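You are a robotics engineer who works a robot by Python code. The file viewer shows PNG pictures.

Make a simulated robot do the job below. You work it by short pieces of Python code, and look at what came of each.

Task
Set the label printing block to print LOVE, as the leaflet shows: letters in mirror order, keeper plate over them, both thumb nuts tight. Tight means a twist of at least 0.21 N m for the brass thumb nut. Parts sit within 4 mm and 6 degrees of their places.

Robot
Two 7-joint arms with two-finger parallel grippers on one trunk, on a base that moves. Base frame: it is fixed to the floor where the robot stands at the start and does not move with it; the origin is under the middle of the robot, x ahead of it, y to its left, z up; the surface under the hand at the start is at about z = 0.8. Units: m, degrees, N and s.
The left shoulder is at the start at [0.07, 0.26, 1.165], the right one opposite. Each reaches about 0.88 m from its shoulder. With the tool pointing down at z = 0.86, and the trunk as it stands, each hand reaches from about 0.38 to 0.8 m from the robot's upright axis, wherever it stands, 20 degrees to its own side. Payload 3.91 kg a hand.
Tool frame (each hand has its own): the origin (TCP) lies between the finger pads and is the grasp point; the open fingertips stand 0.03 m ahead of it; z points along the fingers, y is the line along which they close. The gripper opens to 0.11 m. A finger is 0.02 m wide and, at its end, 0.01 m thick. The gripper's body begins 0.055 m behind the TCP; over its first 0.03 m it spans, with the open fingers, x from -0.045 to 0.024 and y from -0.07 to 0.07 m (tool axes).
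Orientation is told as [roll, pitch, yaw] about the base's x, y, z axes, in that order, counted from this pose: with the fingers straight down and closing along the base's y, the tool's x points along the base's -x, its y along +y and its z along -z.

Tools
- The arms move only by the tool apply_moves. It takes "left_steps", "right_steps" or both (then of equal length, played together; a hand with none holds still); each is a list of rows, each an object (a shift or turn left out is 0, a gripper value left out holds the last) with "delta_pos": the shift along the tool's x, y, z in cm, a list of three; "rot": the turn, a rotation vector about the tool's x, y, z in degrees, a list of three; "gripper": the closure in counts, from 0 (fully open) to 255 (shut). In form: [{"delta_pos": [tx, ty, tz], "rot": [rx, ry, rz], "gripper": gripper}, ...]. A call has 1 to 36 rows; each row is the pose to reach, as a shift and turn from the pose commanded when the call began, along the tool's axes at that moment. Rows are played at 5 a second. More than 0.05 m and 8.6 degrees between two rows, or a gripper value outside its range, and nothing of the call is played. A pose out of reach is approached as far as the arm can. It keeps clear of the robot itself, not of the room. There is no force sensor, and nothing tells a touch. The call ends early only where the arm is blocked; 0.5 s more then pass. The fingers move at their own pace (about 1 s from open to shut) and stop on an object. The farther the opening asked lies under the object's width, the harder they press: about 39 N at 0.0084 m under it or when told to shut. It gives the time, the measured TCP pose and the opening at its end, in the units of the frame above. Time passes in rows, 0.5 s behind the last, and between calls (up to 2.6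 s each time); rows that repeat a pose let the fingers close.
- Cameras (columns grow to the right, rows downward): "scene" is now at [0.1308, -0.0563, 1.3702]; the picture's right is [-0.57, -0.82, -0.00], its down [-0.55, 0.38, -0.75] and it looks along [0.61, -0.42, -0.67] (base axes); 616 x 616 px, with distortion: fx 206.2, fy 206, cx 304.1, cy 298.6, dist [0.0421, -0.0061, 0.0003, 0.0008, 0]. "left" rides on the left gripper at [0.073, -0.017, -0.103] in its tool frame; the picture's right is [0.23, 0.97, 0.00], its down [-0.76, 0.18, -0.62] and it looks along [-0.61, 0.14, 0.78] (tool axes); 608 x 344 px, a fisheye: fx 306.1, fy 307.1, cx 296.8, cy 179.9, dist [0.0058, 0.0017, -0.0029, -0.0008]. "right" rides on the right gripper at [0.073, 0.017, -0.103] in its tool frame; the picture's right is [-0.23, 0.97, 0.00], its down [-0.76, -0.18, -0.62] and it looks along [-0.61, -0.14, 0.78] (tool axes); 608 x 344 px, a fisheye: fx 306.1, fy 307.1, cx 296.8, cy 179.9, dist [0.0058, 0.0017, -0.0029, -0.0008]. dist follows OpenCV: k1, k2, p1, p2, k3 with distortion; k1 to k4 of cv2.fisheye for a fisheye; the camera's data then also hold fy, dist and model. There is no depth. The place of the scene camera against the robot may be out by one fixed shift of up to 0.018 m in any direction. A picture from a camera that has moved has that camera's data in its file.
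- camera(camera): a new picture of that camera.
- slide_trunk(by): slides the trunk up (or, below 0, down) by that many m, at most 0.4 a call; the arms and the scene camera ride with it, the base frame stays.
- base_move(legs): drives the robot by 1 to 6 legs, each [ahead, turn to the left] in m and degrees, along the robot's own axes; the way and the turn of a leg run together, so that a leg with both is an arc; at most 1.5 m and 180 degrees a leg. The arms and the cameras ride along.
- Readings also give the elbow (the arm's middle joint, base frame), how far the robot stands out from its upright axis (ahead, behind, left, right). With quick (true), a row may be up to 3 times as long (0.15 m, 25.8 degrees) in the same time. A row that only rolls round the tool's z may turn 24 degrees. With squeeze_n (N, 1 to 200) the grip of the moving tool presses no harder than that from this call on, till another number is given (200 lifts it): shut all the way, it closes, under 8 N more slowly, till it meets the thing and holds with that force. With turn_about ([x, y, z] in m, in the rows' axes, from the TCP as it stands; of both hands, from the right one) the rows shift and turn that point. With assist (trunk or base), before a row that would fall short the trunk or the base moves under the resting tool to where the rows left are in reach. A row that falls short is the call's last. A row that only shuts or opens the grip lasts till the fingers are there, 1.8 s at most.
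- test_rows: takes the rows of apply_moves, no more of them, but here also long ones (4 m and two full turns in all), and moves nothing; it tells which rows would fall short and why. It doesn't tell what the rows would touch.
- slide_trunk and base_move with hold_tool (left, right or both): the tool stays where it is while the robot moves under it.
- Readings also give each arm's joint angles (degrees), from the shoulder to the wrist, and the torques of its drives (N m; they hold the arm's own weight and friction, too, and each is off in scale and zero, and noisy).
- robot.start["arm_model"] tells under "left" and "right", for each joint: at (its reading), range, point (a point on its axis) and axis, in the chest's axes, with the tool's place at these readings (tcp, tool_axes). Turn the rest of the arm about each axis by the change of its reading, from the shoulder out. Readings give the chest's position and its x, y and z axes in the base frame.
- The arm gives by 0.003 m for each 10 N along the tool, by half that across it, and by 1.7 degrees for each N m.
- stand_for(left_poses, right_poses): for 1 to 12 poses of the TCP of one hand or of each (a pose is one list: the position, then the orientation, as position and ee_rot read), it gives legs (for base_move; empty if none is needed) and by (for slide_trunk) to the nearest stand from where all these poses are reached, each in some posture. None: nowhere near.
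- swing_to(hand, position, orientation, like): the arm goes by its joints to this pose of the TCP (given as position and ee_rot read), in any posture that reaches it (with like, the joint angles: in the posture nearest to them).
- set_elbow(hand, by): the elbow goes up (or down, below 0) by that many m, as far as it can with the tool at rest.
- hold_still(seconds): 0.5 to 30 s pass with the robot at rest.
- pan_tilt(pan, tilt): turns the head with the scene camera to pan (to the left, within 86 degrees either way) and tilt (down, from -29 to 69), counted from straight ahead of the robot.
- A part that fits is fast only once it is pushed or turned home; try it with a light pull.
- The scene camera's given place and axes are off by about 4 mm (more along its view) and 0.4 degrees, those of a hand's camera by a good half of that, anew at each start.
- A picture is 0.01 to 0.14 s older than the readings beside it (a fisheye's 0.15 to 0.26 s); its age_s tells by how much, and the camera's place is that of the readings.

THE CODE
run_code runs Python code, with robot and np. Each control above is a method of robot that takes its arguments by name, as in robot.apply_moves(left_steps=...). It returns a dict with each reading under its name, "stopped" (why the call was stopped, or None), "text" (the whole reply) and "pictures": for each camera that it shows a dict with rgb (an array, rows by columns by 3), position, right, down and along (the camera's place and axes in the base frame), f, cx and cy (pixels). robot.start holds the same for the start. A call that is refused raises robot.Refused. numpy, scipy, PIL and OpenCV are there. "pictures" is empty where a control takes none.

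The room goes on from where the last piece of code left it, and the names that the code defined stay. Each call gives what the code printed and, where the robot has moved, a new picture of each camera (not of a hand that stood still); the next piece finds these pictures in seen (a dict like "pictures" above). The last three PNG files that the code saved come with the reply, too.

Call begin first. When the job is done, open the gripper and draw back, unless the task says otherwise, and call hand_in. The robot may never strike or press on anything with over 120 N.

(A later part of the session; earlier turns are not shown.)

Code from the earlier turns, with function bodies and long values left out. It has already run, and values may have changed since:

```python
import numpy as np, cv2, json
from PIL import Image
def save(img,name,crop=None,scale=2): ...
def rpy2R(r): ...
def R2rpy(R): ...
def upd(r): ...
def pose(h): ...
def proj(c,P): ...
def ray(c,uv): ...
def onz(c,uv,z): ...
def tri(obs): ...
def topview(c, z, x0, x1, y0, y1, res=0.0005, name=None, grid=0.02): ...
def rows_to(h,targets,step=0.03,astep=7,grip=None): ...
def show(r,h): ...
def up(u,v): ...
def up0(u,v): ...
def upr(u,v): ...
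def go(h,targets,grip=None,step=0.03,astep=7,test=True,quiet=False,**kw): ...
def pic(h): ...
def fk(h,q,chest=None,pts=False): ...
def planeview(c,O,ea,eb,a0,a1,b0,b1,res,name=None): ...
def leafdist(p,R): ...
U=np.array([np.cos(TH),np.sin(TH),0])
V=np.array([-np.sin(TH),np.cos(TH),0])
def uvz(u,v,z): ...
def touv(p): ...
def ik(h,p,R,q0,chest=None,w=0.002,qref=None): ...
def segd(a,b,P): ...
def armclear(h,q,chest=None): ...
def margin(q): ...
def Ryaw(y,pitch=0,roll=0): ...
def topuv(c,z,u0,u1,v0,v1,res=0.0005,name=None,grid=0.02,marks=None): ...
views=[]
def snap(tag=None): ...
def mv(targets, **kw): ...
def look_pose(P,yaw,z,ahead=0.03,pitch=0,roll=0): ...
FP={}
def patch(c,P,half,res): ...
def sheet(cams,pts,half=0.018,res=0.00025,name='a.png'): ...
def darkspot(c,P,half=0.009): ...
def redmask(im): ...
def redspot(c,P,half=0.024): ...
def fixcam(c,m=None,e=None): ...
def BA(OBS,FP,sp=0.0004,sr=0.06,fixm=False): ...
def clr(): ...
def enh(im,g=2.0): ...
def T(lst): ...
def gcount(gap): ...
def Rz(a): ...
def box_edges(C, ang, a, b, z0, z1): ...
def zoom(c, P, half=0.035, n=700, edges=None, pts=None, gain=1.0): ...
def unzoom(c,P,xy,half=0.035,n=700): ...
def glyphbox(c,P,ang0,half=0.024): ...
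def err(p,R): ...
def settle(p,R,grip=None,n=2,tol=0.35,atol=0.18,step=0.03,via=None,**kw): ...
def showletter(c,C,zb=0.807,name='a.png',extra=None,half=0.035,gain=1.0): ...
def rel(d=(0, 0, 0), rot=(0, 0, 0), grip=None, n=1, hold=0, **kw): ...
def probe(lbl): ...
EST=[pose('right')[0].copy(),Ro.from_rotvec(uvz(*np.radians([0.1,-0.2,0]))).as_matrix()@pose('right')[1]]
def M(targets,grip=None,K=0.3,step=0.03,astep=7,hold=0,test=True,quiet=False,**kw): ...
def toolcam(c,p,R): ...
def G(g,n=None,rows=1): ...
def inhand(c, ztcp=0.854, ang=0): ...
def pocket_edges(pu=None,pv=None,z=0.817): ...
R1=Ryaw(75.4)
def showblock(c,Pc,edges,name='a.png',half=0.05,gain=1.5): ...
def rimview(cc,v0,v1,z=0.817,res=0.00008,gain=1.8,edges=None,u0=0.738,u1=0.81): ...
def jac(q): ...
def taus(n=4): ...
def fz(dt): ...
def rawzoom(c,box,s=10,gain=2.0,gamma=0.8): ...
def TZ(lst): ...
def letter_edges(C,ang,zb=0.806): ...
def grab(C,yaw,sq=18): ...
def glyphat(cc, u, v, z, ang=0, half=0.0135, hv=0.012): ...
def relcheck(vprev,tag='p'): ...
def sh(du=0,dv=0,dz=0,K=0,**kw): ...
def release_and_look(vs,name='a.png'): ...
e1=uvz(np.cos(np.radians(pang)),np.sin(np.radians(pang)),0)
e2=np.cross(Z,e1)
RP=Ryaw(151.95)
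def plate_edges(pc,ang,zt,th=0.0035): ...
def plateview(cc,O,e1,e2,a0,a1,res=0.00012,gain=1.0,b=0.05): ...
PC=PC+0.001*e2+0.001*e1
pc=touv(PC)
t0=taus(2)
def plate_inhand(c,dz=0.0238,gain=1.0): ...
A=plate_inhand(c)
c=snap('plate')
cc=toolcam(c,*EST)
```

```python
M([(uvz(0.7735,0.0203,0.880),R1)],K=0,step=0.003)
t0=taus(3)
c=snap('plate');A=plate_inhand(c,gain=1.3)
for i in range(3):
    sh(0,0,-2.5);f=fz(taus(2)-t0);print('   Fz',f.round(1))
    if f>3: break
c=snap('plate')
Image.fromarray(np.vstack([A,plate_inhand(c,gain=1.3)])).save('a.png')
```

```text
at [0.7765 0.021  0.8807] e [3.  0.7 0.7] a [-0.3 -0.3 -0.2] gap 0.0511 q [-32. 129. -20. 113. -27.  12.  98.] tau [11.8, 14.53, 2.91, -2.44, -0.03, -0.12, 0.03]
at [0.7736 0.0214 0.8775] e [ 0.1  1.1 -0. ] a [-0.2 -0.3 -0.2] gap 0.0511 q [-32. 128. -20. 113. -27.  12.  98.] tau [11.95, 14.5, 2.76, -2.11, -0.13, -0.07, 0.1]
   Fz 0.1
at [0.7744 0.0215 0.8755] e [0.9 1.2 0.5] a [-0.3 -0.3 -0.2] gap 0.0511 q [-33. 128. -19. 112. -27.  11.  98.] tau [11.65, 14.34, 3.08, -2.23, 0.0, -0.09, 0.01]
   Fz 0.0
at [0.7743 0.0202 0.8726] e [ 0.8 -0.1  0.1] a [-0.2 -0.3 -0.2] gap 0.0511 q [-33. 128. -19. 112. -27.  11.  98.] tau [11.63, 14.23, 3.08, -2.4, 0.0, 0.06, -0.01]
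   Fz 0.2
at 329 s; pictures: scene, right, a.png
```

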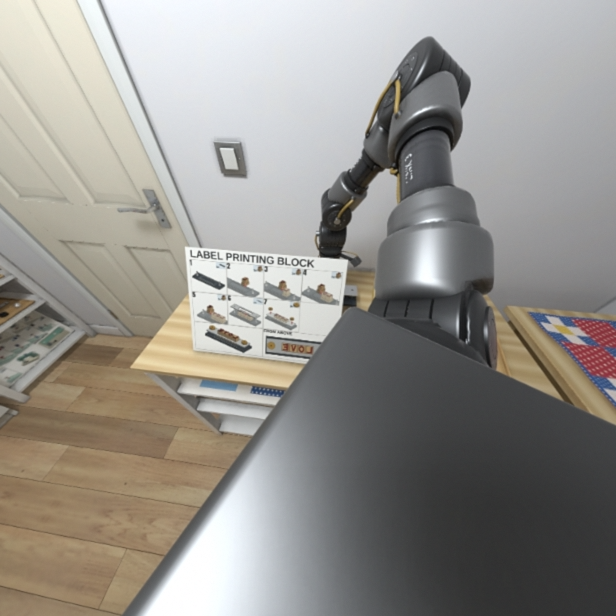

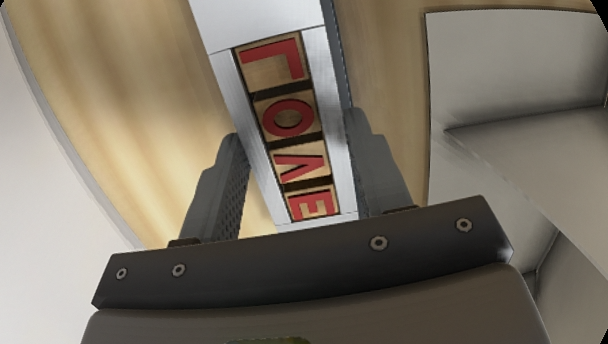

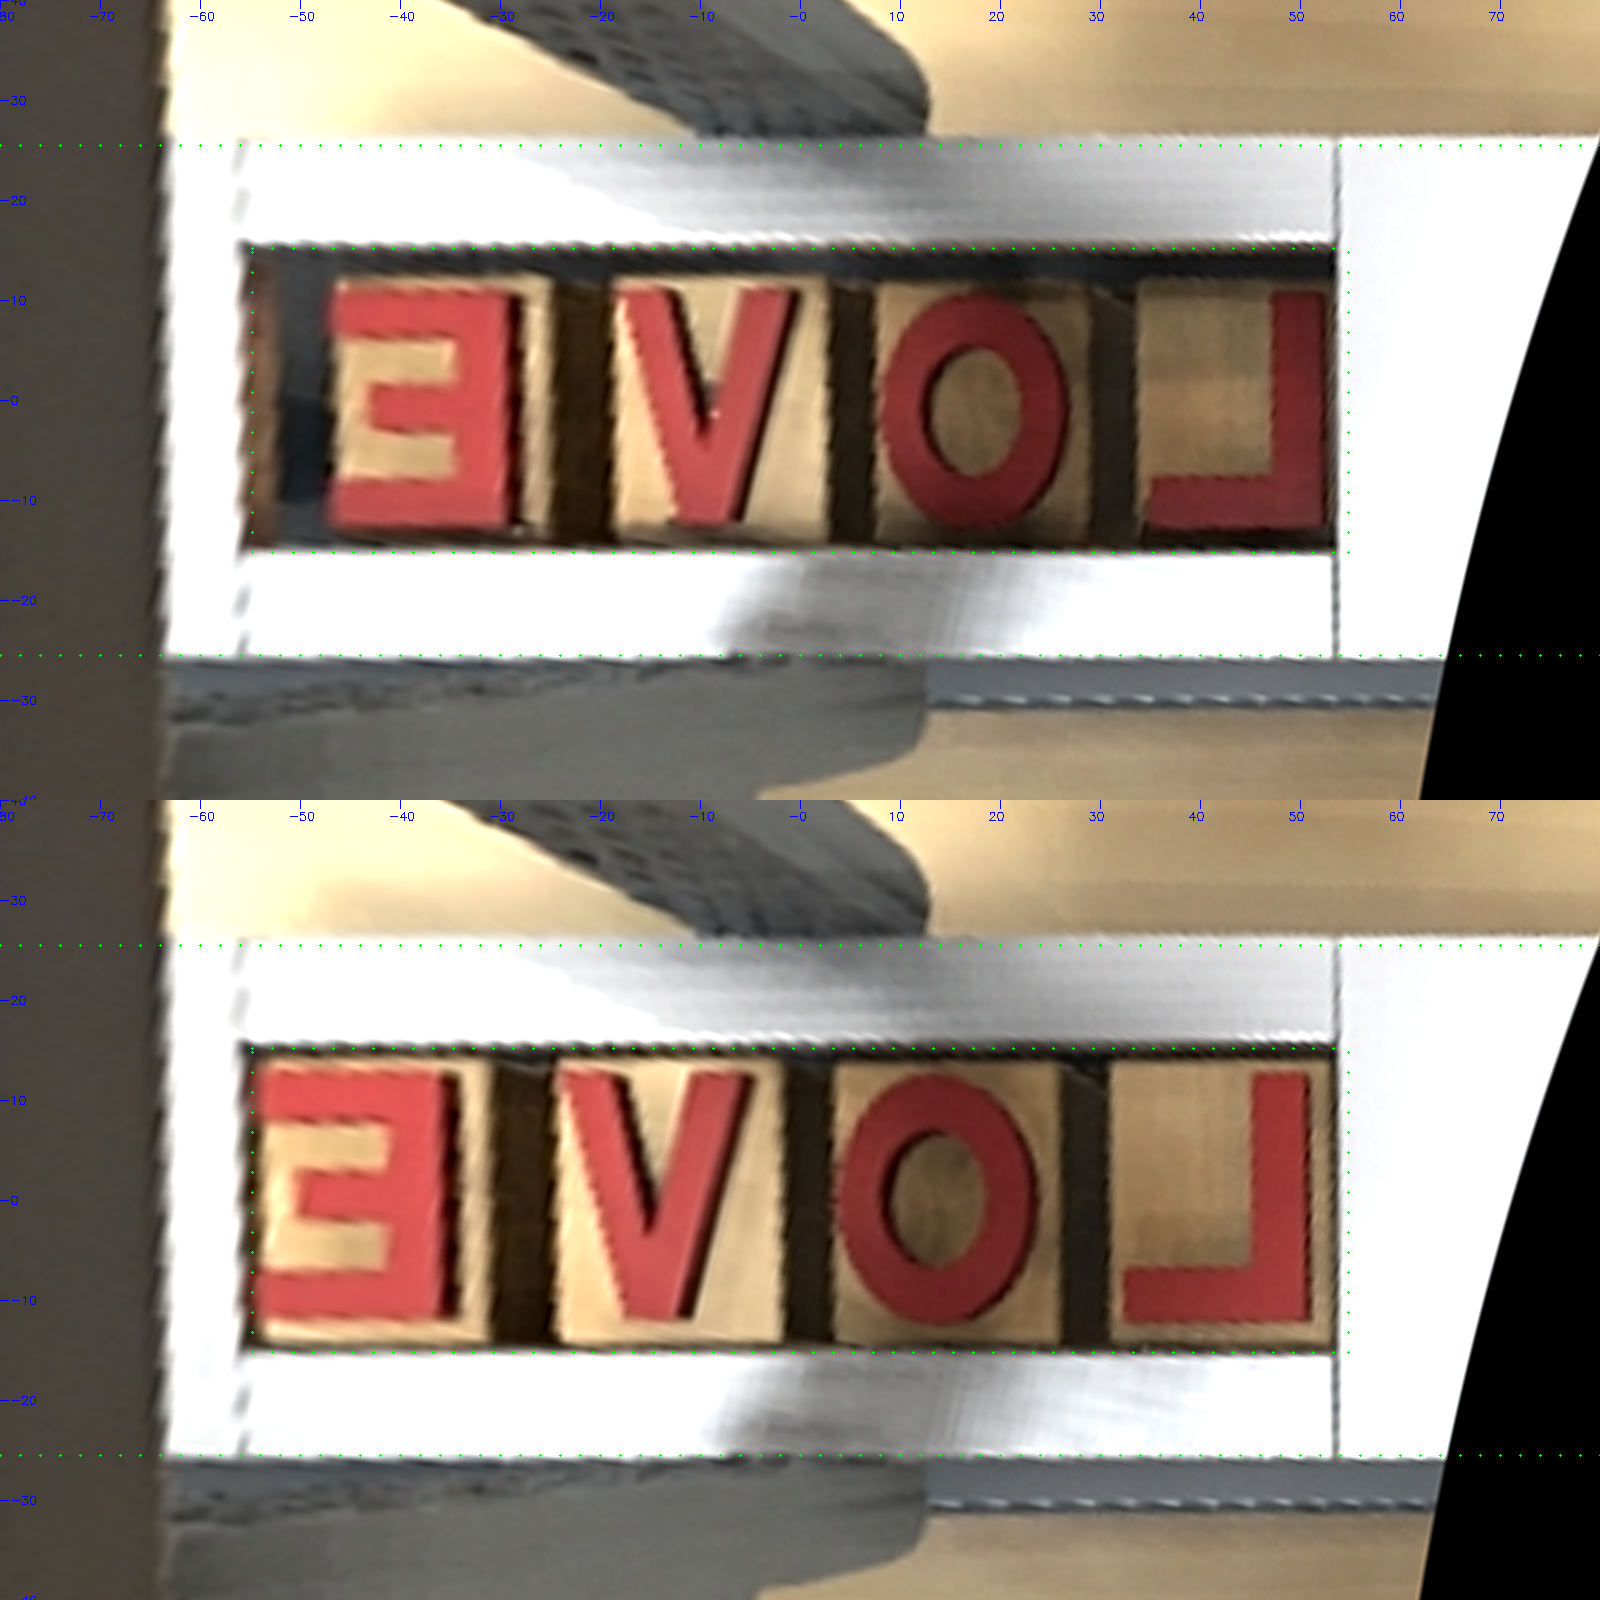

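```python
sh(0,-0.4,-1.5)
for i in range(10):
    sh(0,0,-2.0);dt=taus(2)-t0;f=fz(dt);print('   z',touv(EST[0])[2].round(4),'Fz',f.round(1),dt.round(2))
    if f>3: break
c=snap('plate')
Image.fromarray(plate_inhand(c,gain=1.1)).save('a.png')
```

```text
at [0.7727 0.0205 0.8719] e [-0.8  0.6  0.9] a [-0.2 -0.3 -0.2] gap 0.0511 q [-34. 128. -19. 112. -27.  11.  98.] tau [11.75, 14.3, 3.11, -2.27, -0.03, -0.13, 0.04]
at [0.7735 0.0203 0.8694] e [-0.   0.4  0.4] a [-0.2 -0.3 -0.2] gap 0.0511 q [-34. 128. -19. 112. -27.  11.  97.] tau [12.04, 14.13, 2.57, -2.54, -0.02, -0.01, 0.0]
   z 0.869 Fz 0.5 [ 0.06 -0.16 -0.1   0.15  0.    0.02 -0.01]
at [0.7736 0.0196 0.8678] e [ 0.1 -0.3  0.8] a [-0.3 -0.3 -0.2] gap 0.0511 q [-34. 128. -19. 112. -27.  10.  98.] tau [12.31, 14.12, 2.64, -1.94, -0.04, 0.01, 0.05]
   z 0.867 Fz 0.9 [-0.25 -0.86  0.19 -0.02  0.03 -0.01 -0.03]
at [0.7726 0.0208 0.8658] e [-0.9  0.9  0.8] a [-0.3 -0.3 -0.1] gap 0.0511 q [-35. 127. -18. 112. -27.  10.  97.] tau [11.38, 14.08, 2.97, -2.39, -0.02, 0.02, 0.07]
   z 0.865 Fz 1.0 [ 0.2  -0.79 -0.02  0.33  0.03  0.03  0.  ]
at [0.774  0.0207 0.8643] e [0.5 0.8 1.3] a [-0.3 -0.3 -0.2] gap 0.0511 q [-35. 127. -18. 112. -27.  10.  97.] tau [11.9, 14.26, 2.83, -2.11, 0.03, -0.12, 0.02]
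   z 0.863 Fz 0.2 [ 0.29 -0.37  0.06  0.26  0.    0.   -0.02]
at [0.7733 0.0197 0.8617] e [-0.2 -0.2  0.7] a [-0.2 -0.3 -0.2] gap 0.0511 q [-36. 127. -18. 112. -27.  10.  97.] tau [11.88, 14.1, 3.01, -1.94, -0.03, -0.12, 0.02]
   z 0.861 Fz 0.6 [ 0.12 -0.52  0.1   0.37  0.03  0.03  0.01]
at [0.7721 0.0207 0.8595] e [-1.4  0.8  0.5] a [-0.3 -0.3 -0.1] gap 0.0511 q [-36. 127. -18. 112. -27.   9.  97.] tau [11.56, 13.6, 2.89, -1.69, 0.03, 0.09, 0.11]
   z 0.859 Fz 1.8 [ 0.16 -1.04 -0.05  0.75  0.08  0.24  0.08]
at [0.7725 0.0195 0.8589] e [-1.  -0.4  1.9] a [-0.3 -0.3 -0.2] gap 0.0511 q [-36. 127. -18. 112. -27.   9.  97.] tau [12.3, 13.86, 2.88, -1.91, 0.02, 0.03, 0.12]
   z 0.857 Fz 0.3 [ 0.31 -0.54  0.14  0.37 -0.01  0.05  0.03]
at [0.7728 0.0203 0.8566] e [-0.7  0.4  1.6] a [-0.3 -0.3 -0.2] gap 0.0511 q [-36. 127. -17. 112. -27.   9.  97.] tau [12.48, 13.96, 2.84, -2.08, -0.04, -0.06, 0.03]
   z 0.855 Fz 1.4 [-0.04 -0.74  0.07  0.73  0.02  0.25  0.07]
at [0.7724 0.0208 0.8548] e [-1.1  0.9  1.8] a [-0.1 -0.3 -0.1] gap 0.0511 q [-37. 126. -17. 112. -26.   9.  97.] tau [12.01, 13.75, 2.75, -1.97, -0.02, 0.08, 0.08]
   z 0.853 Fz 1.5 [ 0.29 -1.09 -0.1   0.39 -0.06  0.05 -0.01]
at [0.7725 0.0207 0.8545] e [-1.   0.8  3.5] a [-0.  -0.3 -0.2] gap 0.0511 q [-37. 126. -17. 111. -26.   9.  97.] tau [10.09, 12.75, 3.03, -1.39, 0.01, 0.14, 0.05]
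   z 0.851 Fz 5.3 [-1.43 -1.92 -0.15  0.98  0.13  0.01  0.02]
at 345 s; pictures: scene, right, a.png
```

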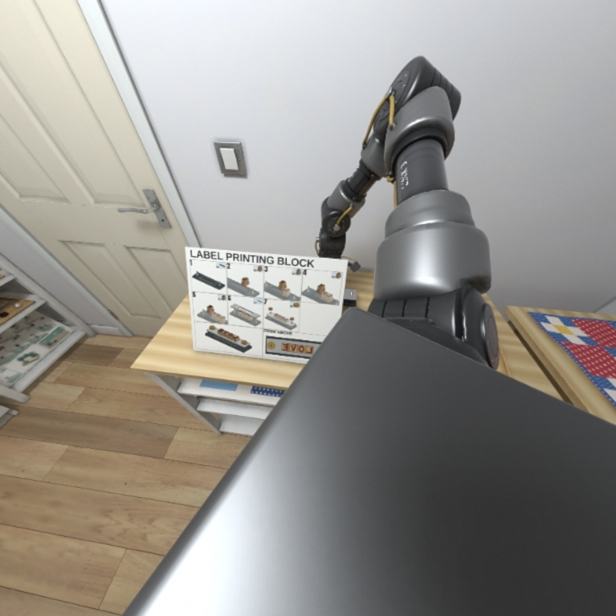

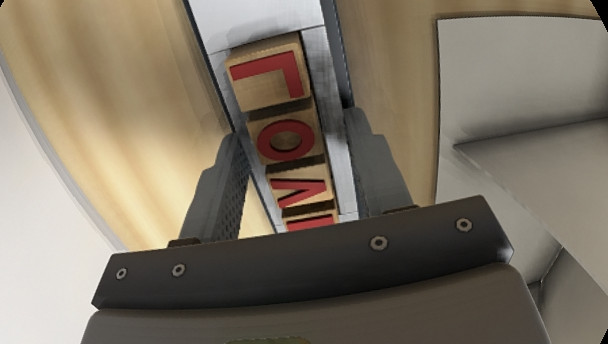

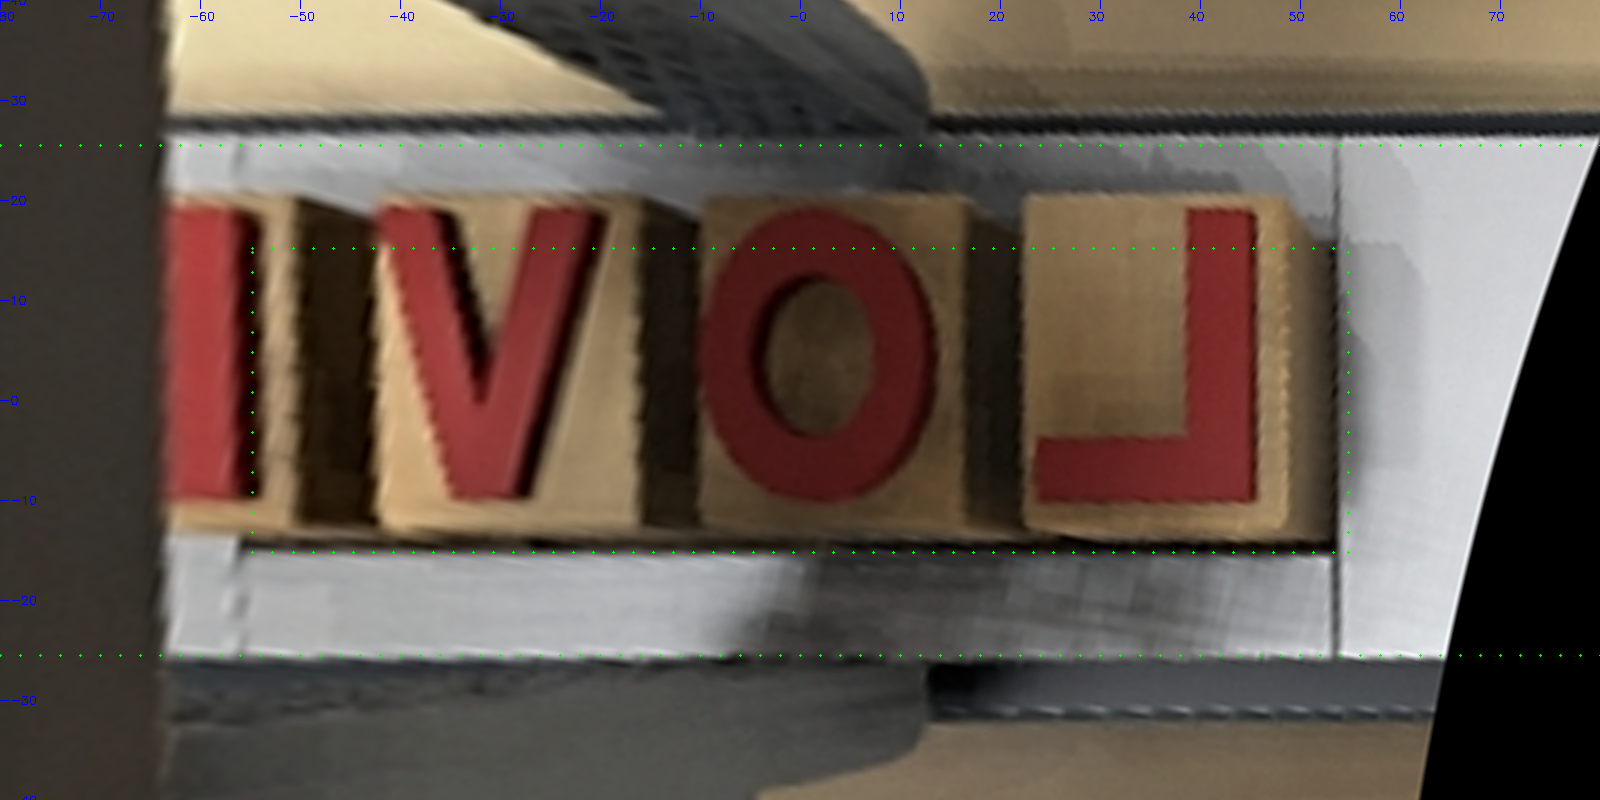

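```python
sh(0,0,2.0,quiet=True)
G(gcount(0.066),None,3)
M([(uvz(0.7735,0.02,0.905),R1)],step=0.012)
ns=len(views)
M([(uvz(0.7735,0.085,0.905),R1)],grip=gcount(0.09));clr();c=snap('st');c['est']=(EST[0].copy(),EST[1].copy())
M([(uvz(0.7735,0.10,0.905),Ryaw(165.4))]);c=snap('st');c['est']=(EST[0].copy(),EST[1].copy())
M([(uvz(0.7735,0.10,0.905),Ryaw(255.4))]);c=snap('st');c['est']=(EST[0].copy(),EST[1].copy())
M([(uvz(0.7735,-0.055,0.905),Ryaw(255.4))]);c=snap('st');c['est']=(EST[0].copy(),EST[1].copy())
M([(uvz(0.7735,-0.07,0.905),Ryaw(165.4))]);c=snap('st');c['est']=(EST[0].copy(),EST[1].copy())
M([(uvz(0.7735,-0.085,0.905),R1)]);c=snap('st');c['est']=(EST[0].copy(),EST[1].copy())
SC=[toolcam(v,*v['est']) for v in views[ns:]]
SL=uvz(0.7735,0.1135,0.835);SR=uvz(0.7737,-0.0725,0.835)
Image.fromarray(np.vstack([np.hstack([zoom(k,SL,0.022,500) for k in SC[:3]]),np.hstack([zoom(k,SR,0.022,500) for k in SC[3:]])])).save('a.png')
```

```text
gap 0.0662 None [0.7726 0.021  0.8544] [11.3, 14.48, 2.78, -1.63, -0.05, -0.02, 0.0]
at [0.7738 0.0199 0.9065] e [ 0.3 -0.1  1.5] a [-0.  -0.3 -0.2] gap 0.0662 q [-27. 130. -21. 114. -30.  14.  97.] tau [10.48, 15.51, 2.91, -2.97, -0.15, 0.04, 0.0]
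at [0.7722 0.0842 0.905 ] e [-1.3 -0.8  0. ] a [-0.  -0.3 -0.2] gap 0.09 q [-37. 134. -10. 109. -29.  17. 104.] tau [14.54, 12.16, 3.0, -2.35, -0.01, -0.13, -0.01]
   leaflet clearance of axes: upper 0.237 fore 0.139 wrist 0.119 hand 0.116 cam 0.108 elbow [ 0.688 -0.053  1.353] j5 [0.748 0.079 1.169]
at [0.7749 0.1003 0.9041] e [ 1.4  0.3 -0.9] a [-0.   0.1  0.5] gap 0.09 q [-39. 134.  -6. 107. -30.  18.  14.] tau [15.21, 11.49, 2.76, -2.69, -0.11, -0.1, 0.07]
at [0.7736 0.1006 0.9061] e [0.1 0.6 1.1] a [-0.1  0.1  0.1] gap 0.09 q [-39. 134.  -6. 108. -31.  18. -75.] tau [14.06, 12.14, 3.22, -3.18, -0.01, -0.03, 0.09]
at [ 0.7748 -0.0558  0.906 ] e [ 1.3 -0.8  1. ] a [ 0.1  0.1 -0.1] gap 0.09 q [-13. 126. -37. 116. -30.  13. -93.] tau [7.1, 18.6, 3.5, -2.67, -0.09, 0.07, 0.08]
at [ 0.7758 -0.0689  0.9061] e [2.3 1.1 1.1] a [ 0.2  0.1 -0.1] gap 0.09 q [ -4. 121. -40. 116. -39.  12.  -6.] tau [5.97, 19.76, 4.07, -2.06, -0.12, 0.06, 0.0]
at [ 0.7716 -0.0852  0.9044] e [-1.9 -0.2 -0.6] a [ 0.2 -0.1 -0. ] gap 0.09 q [  6. 117. -44. 116. -46.  10.  80.] tau [4.25, 19.23, 5.1, -1.96, -0.17, -0.06, 0.01]
at 366 s; pictures: scene, right, a.png
```

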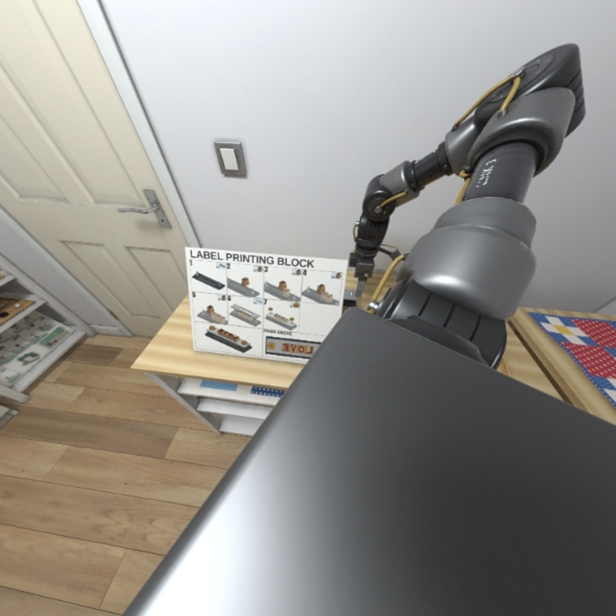

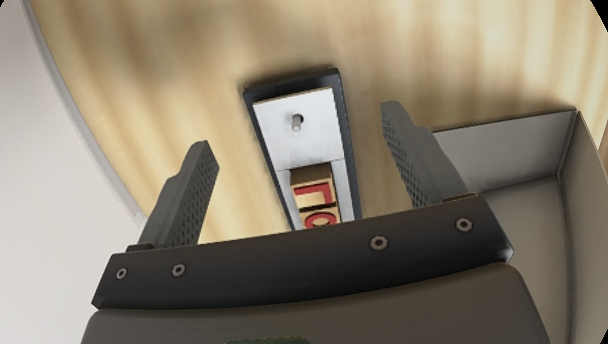

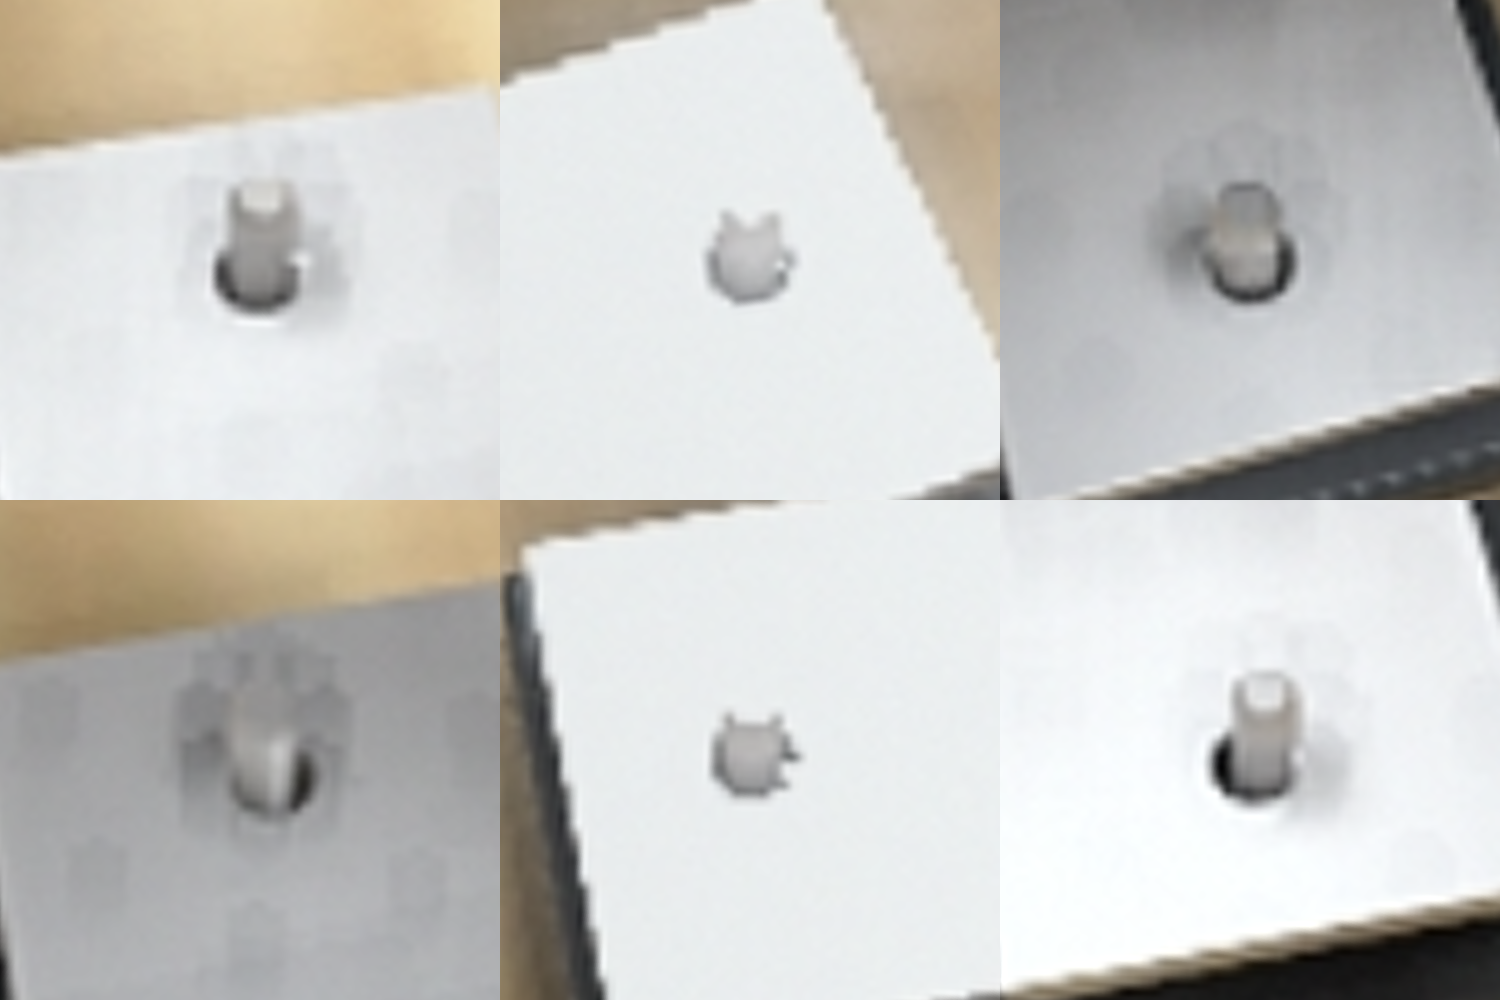

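```python
def TS(P,lst):
    o=[(SC[i],unzoom(SC[i],P,xy,0.022,500)[0]) for i,xy in lst];X,e=tri(o);return (touv(X)*1e3).round(1),np.abs(e).max()
print('L tip',TS(SL,[(0,(262,197)),(1,(250,207)),(2,(248,205))]),'hole',TS(SL,[(0,(258,275)),(1,(250,264)),(2,(251,264))]))
print('R tip',TS(SR,[(3,(263,198)),(4,(254,205)),(5,(266,192))]),'hole',TS(SR,[(3,(273,278)),(4,(254,259)),(5,(255,267))]))
M([(uvz(0.775,-0.1,0.93),R1),(uvz(0.775,-0.2,0.94),R1)])
N2=touv(FP['n2']);N1=touv(FP['n1']);print(N1,N2)
RN=Ryaw(62+90)
M([(uvz(N2[0]-0.01,N2[1],0.93),Ryaw(62))],grip=gcount(0.042))
M([(uvz(N2[0]-0.0,N2[1],0.89),Ryaw(62))])
c=snap('nut');cc=toolcam(c,*EST)
Image.fromarray(np.hstack([zoom(cc,uvz(N2[0],N2[1],0.812),0.04,800),topuv(cc,0.818,N2[0]-0.04,N2[0]+0.04,N2[1]-0.04,N2[1]+0.04,0.0001,None,0.01)[:800,:800]])).save('a.png')
```

```text
L tip (array([774. , 113.1, 844.3]), np.float64(0.8)) hole (array([773.6, 113.4, 831.4]), np.float64(0.9))
R tip (array([773.9, -72.2, 844.6]), np.float64(2.1)) hole (array([773. , -71.9, 830.8]), np.float64(2.0))
at [ 0.7735 -0.1986  0.9403] e [-1.5  1.4  0.3] a [ 0.2 -0.2  0.1] gap 0.09 q [ 20. 128. -68. 114. -38.  18.  65.] tau [0.04, 18.71, 4.04, -2.51, -0.15, -0.13, 0.08]
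[ 0.54816872 -0.34930853  0.81827427] [ 0.84507736 -0.3722765   0.81797559]
at [ 0.8344 -0.374   0.9316] e [-0.6 -1.8  1.6] a [-0.05 -0.19  0.1 ] gap 0.0416 q [ 27. 123. -92.  82. -31.  36.  55.] tau [-3.79, 20.96, 2.75, -5.05, -0.03, 0.07, -0.03]
at [ 0.8458 -0.3735  0.8917] e [ 0.7 -1.2  1.7] a [-0.14 -0.17  0.1 ] gap 0.0416 q [ 29. 118. -96.  78. -30.  34.  55.] tau [-3.25, 21.94, 2.65, -4.38, -0.16, -0.13, 0.05]
at 371 s; pictures: scene, right, a.png
```

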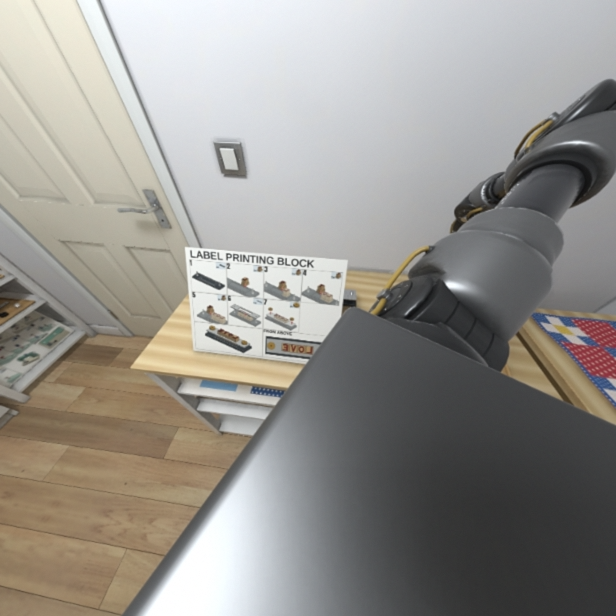

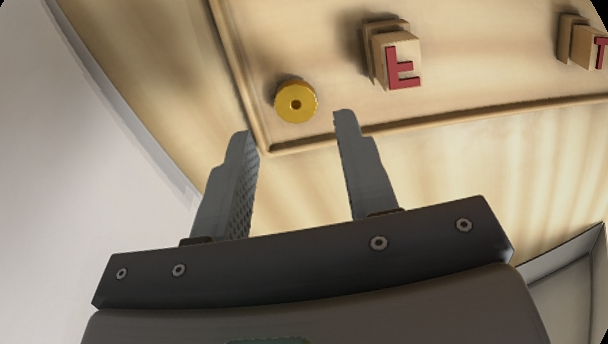

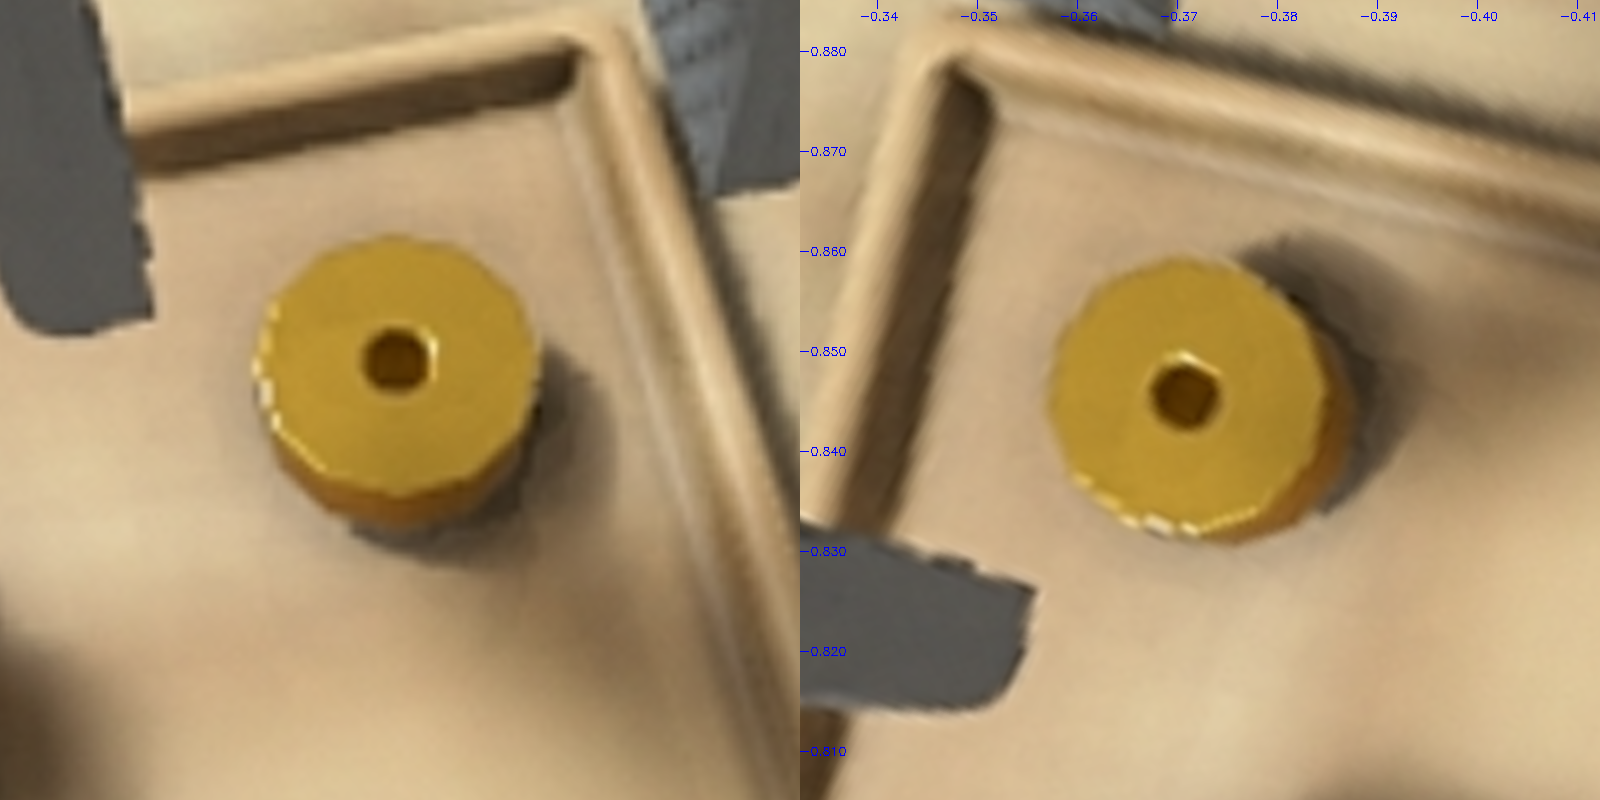

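```python
def nut_edges(C,ang,z0,z1,rf=0.01375):
    rc=rf/np.cos(np.radians(15));E=[]
    for k in range(12):
        a,b=np.radians(ang+15+30*k),np.radians(ang+45+30*k)
        p=(C[0]+rc*np.cos(a),C[1]+rc*np.sin(a));q=(C[0]+rc*np.cos(b),C[1]+rc*np.sin(b))
        E+=[(uvz(*p,z1),uvz(*q,z1)),(uvz(*p,z0),uvz(*q,z0))]
    return E
NC=np.array([0.8455,-0.3708]);RN=Ryaw(-29.6)
M([(uvz(*NC,0.89),RN)],grip=gcount(0.036))
M([(uvz(*NC,0.87),RN)],step=0.01)
M([(uvz(*NC,0.856),RN)],step=0.007)
c=snap('nut');cc=toolcam(c,*EST);P,sz=darkspot(cc,uvz(*NC,0.818));print(touv(P).round(4),sz,touv(EST[0]).round(4))
Pz=uvz(*NC,0.814)
Image.fromarray(np.hstack([zoom(cc,Pz,0.04,800),zoom(cc,Pz,0.04,800,edges=nut_edges(touv(P),75,0.806,0.818))])).save('a.png')
```

```text
at [ 0.8457 -0.3708  0.8894] e [ 0.2 -0.  -0.6] a [-0.07  0.12 -0.1 ] gap 0.0355 q [ 51. 117. -95.  74. -55.  27. 132.] tau [-4.54, 15.38, 4.21, -3.8, 0.03, 0.09, 0.0]
at [ 0.8448 -0.3708  0.8699] e [-0.7 -0.  -0.1] a [-0.07  0.12  0.  ] gap 0.0355 q [ 53. 116. -99.  73. -52.  26. 133.] tau [-3.42, 15.36, 4.33, -3.47, 0.0, -0.03, -0.01]
at [ 0.8453 -0.3708  0.8554] e [-0.2 -0.  -0.6] a [-0.07  0.12  0.  ] gap 0.0355 q [  55.  114. -101.   72.  -51.   26.  133.] tau [-4.03, 14.86, 4.43, -3.17, -0.05, 0.0, 0.01]
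[ 0.8454 -0.3725  0.818 ] 0.006462372402400943 [ 0.8454 -0.3708  0.8558]
at 377 s; pictures: scene, right, a.png
```

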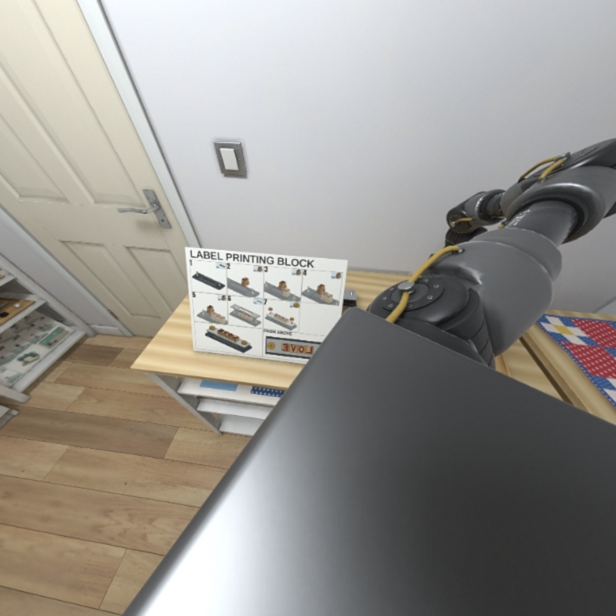

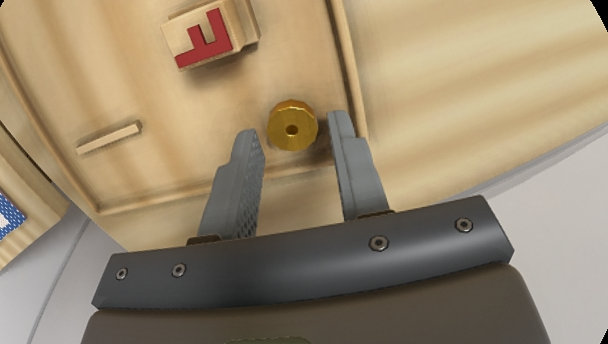

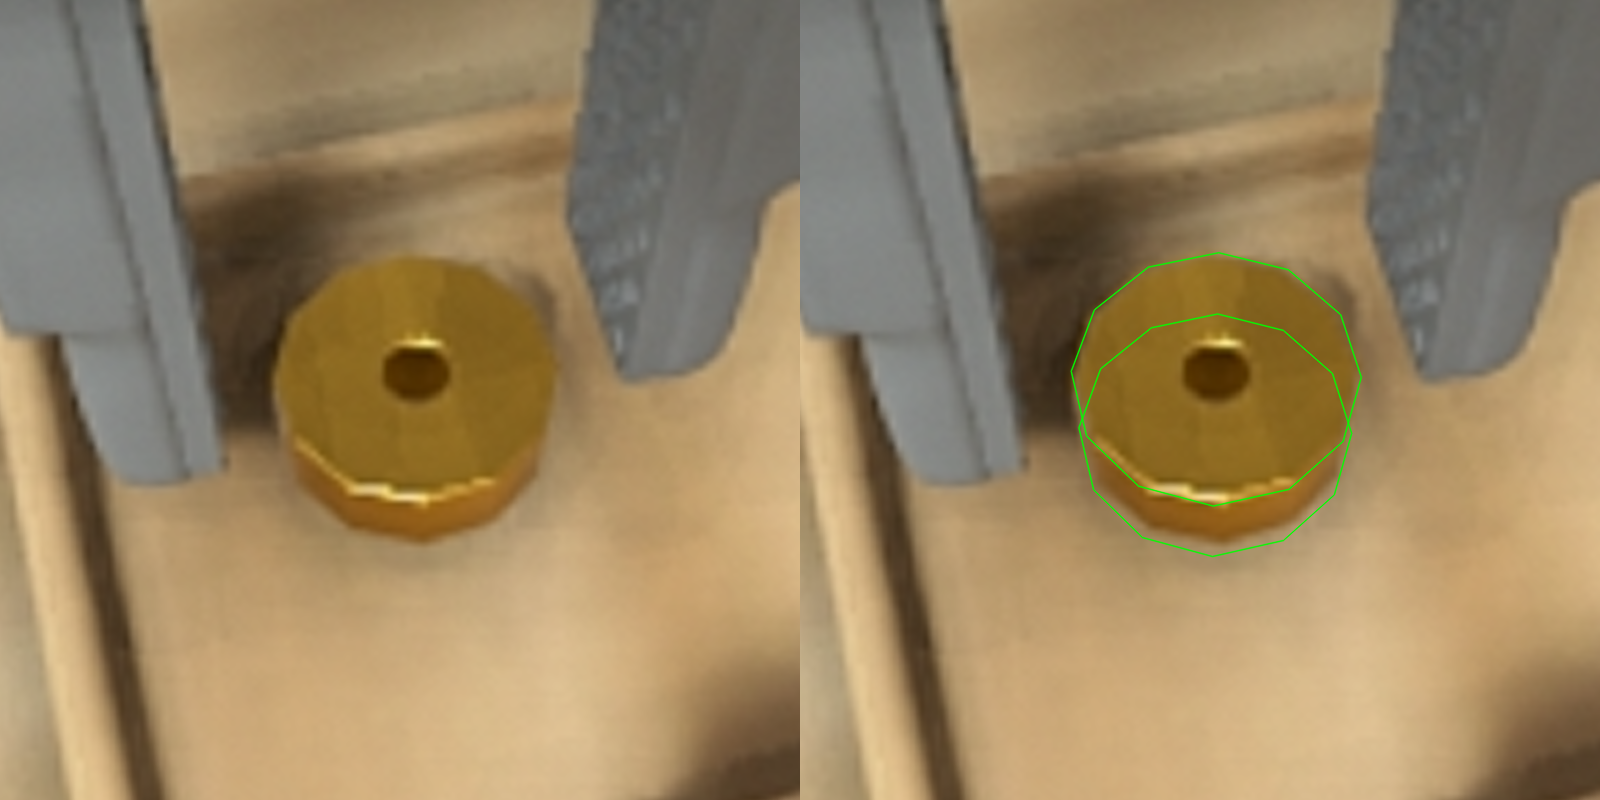

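```python
NC=np.array([0.8452,-0.3724])
M([(uvz(*NC,0.851),RN)],step=0.004,K=0)
t0=taus(2)
M([(uvz(*NC,0.8435),RN)],step=0.003,K=0);print('Fz',fz(taus(2)-t0).round(1))
M([(uvz(*NC,0.839),RN)],step=0.003,K=0);print('Fz',fz(taus(2)-t0).round(1))
G(255,20,4)
M([(uvz(*NC,0.86),RN)],step=0.006,K=0)
M([(uvz(*NC,0.90),RN)],step=0.015)
c=snap('nut')
def nut_inhand(c,dz=0.021):
    cc=toolcam(c,uvz(0,0,0.9),R1);P,sz=darkspot(cc,uvz(0,0,0.9-dz),0.006)
    return cc,touv(P),sz
cc,P,sz=nut_inhand(c);print('hole in hand',(P*1e3).round(2),sz)
Pz=uvz(0,0,0.874)
Image.fromarray(np.hstack([zoom(cc,Pz,0.03,800),zoom(cc,Pz,0.03,800,edges=nut_edges((0,0),0,0.867,0.879,0.0135))])).save('a.png')
```

```text
at [ 0.8451 -0.3724  0.849 ] e [-0.1 -0.  -2. ] a [-0.07  0.12  0.  ] gap 0.0355 q [  55.  114. -103.   72.  -50.   26.  133.] tau [-3.53, 14.49, 4.18, -3.45, -0.02, -0.01, 0.01]
at [ 0.8466 -0.3724  0.8435] e [ 1.4 -0.   0. ] a [-0.07  0.12  0.  ] gap 0.0355 q [  56.  113. -104.   72.  -49.   26.  134.] tau [-3.63, 14.0, 4.09, -3.79, -0.01, 0.0, 0.06]
Fz 0.8
at [ 0.8451 -0.3717  0.8388] e [-0.1  0.7 -0.2] a [-0.07  0.12  0.  ] gap 0.0355 q [  57.  113. -105.   72.  -48.   25.  134.] tau [-3.49, 13.98, 4.11, -3.79, -0.02, -0.1, 0.07]
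Fz 1.4
gap 0.0272 None [ 0.8456 -0.372   0.8392] [-3.7, 14.48, 4.19, -3.4, -0.09, -0.01, 0.03]
at [ 0.8477 -0.3727  0.86  ] e [ 2.5 -0.3  0. ] a [-0.07  0.12  0.  ] gap 0.0272 q [  54.  115. -100.   72.  -51.   26.  133.] tau [-3.72, 14.41, 3.88, -3.75, -0.08, 0.04, 0.01]
at [ 0.8462 -0.3714  0.9001] e [1.  1.  0.1] a [-0.07  0.12  0.  ] gap 0.0272 q [ 48. 118. -93.  74. -54.  28. 132.] tau [-3.61, 16.64, 4.19, -3.51, 0.04, -0.1, 0.07]
hole in hand [  0.31   0.44 879.  ] 0.006430771369983393
at 386 s; pictures: scene, right, a.png
```

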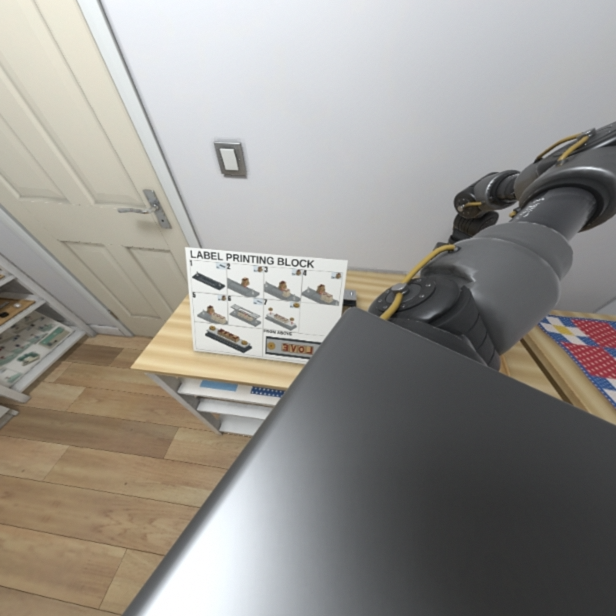

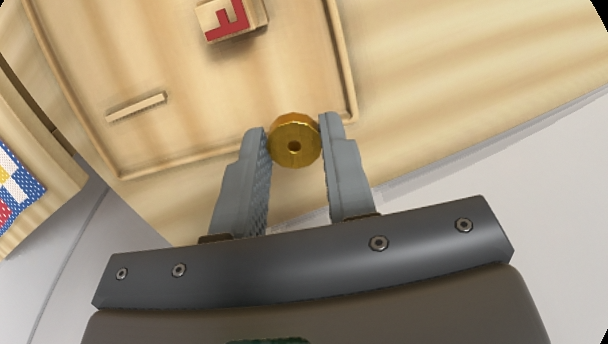

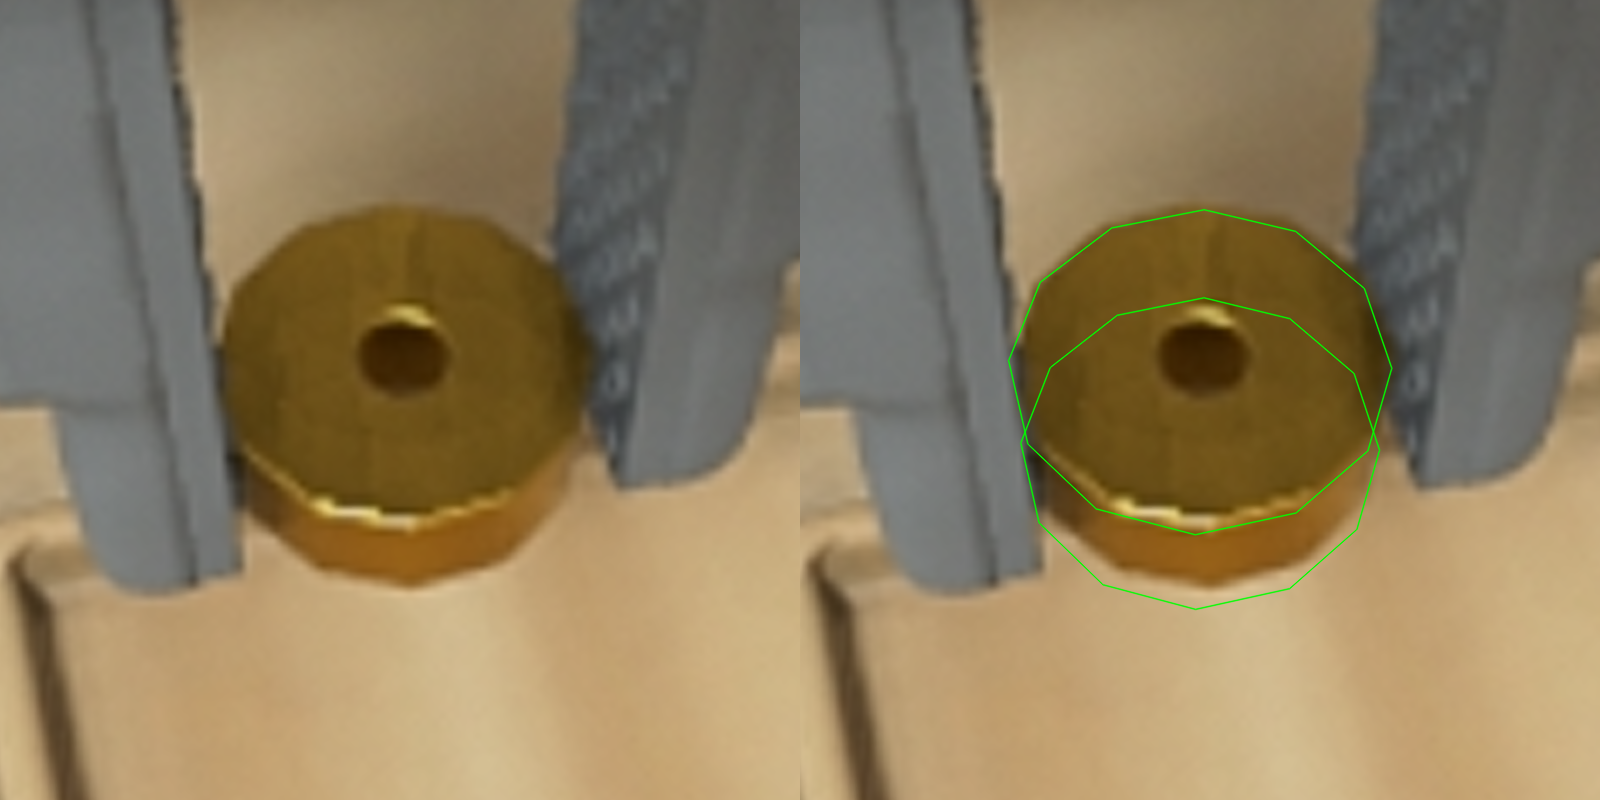

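```python
RA=Ryaw(255.4)
M([(uvz(0.80,-0.30,0.94),Ryaw(75.4))])
M([(uvz(0.774,-0.2,0.94),Ryaw(165.4)),(uvz(0.774,-0.18,0.94),RA)])
M([(uvz(0.774,0.1128,0.93),RA)]);clr()
M([(uvz(0.774,0.1132,0.915),RA)],step=0.008)
def studview(c,v0,z,half=0.035,gain=1.0):
    cc=toolcam(c,*EST)
    return rimview(cc,v0-half,v0+half,z=z,res=0.0001,gain=gain,u0=0.774-half,u1=0.774+half)[:700,:700]
c=snap('n');print(touv(EST[0]).round(4))
Image.fromarray(np.hstack([studview(c,0.1132,0.8445),studview(c,0.1132,0.831)])).save('a.png')
```

```text
at [ 0.7998 -0.2999  0.9412] e [-0.2  0.1  1.2] a [ 0.2 -0.1 -0. ] gap 0.0272 q [ 28. 128. -83.  99. -37.  26.  49.] tau [-2.05, 19.95, 3.48, -4.08, 0.02, 0.0, -0.02]
Traceback (most recent call last):
  File "code63", line 4, in <module>
    M([(uvz(0.774,-0.2,0.94),Ryaw(165.4)),(uvz(0.774,-0.18,0.94),RA)])
    ~^^^^^^^^^^^^^^^^^^^^^^^^^^^^^^^^^^^^^^^^^^^^^^^^^^^^^^^^^^^^^^^^^
  File "code30", line 9, in M
    if 'would fall short' in t: raise RuntimeError(t)
                                ^^^^^^^^^^^^^^^^^^^^^
RuntimeError: right hand would fall short: row 26 (row 26: joint 5, 7 at its end (1 is at the shoulder); short by 0.001 m and 67.0 degrees; another posture of the arm reaches the last pose; with assist the robot looks for a place from which the rows are in reach)
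at 390 s; pictures: scene, right
```

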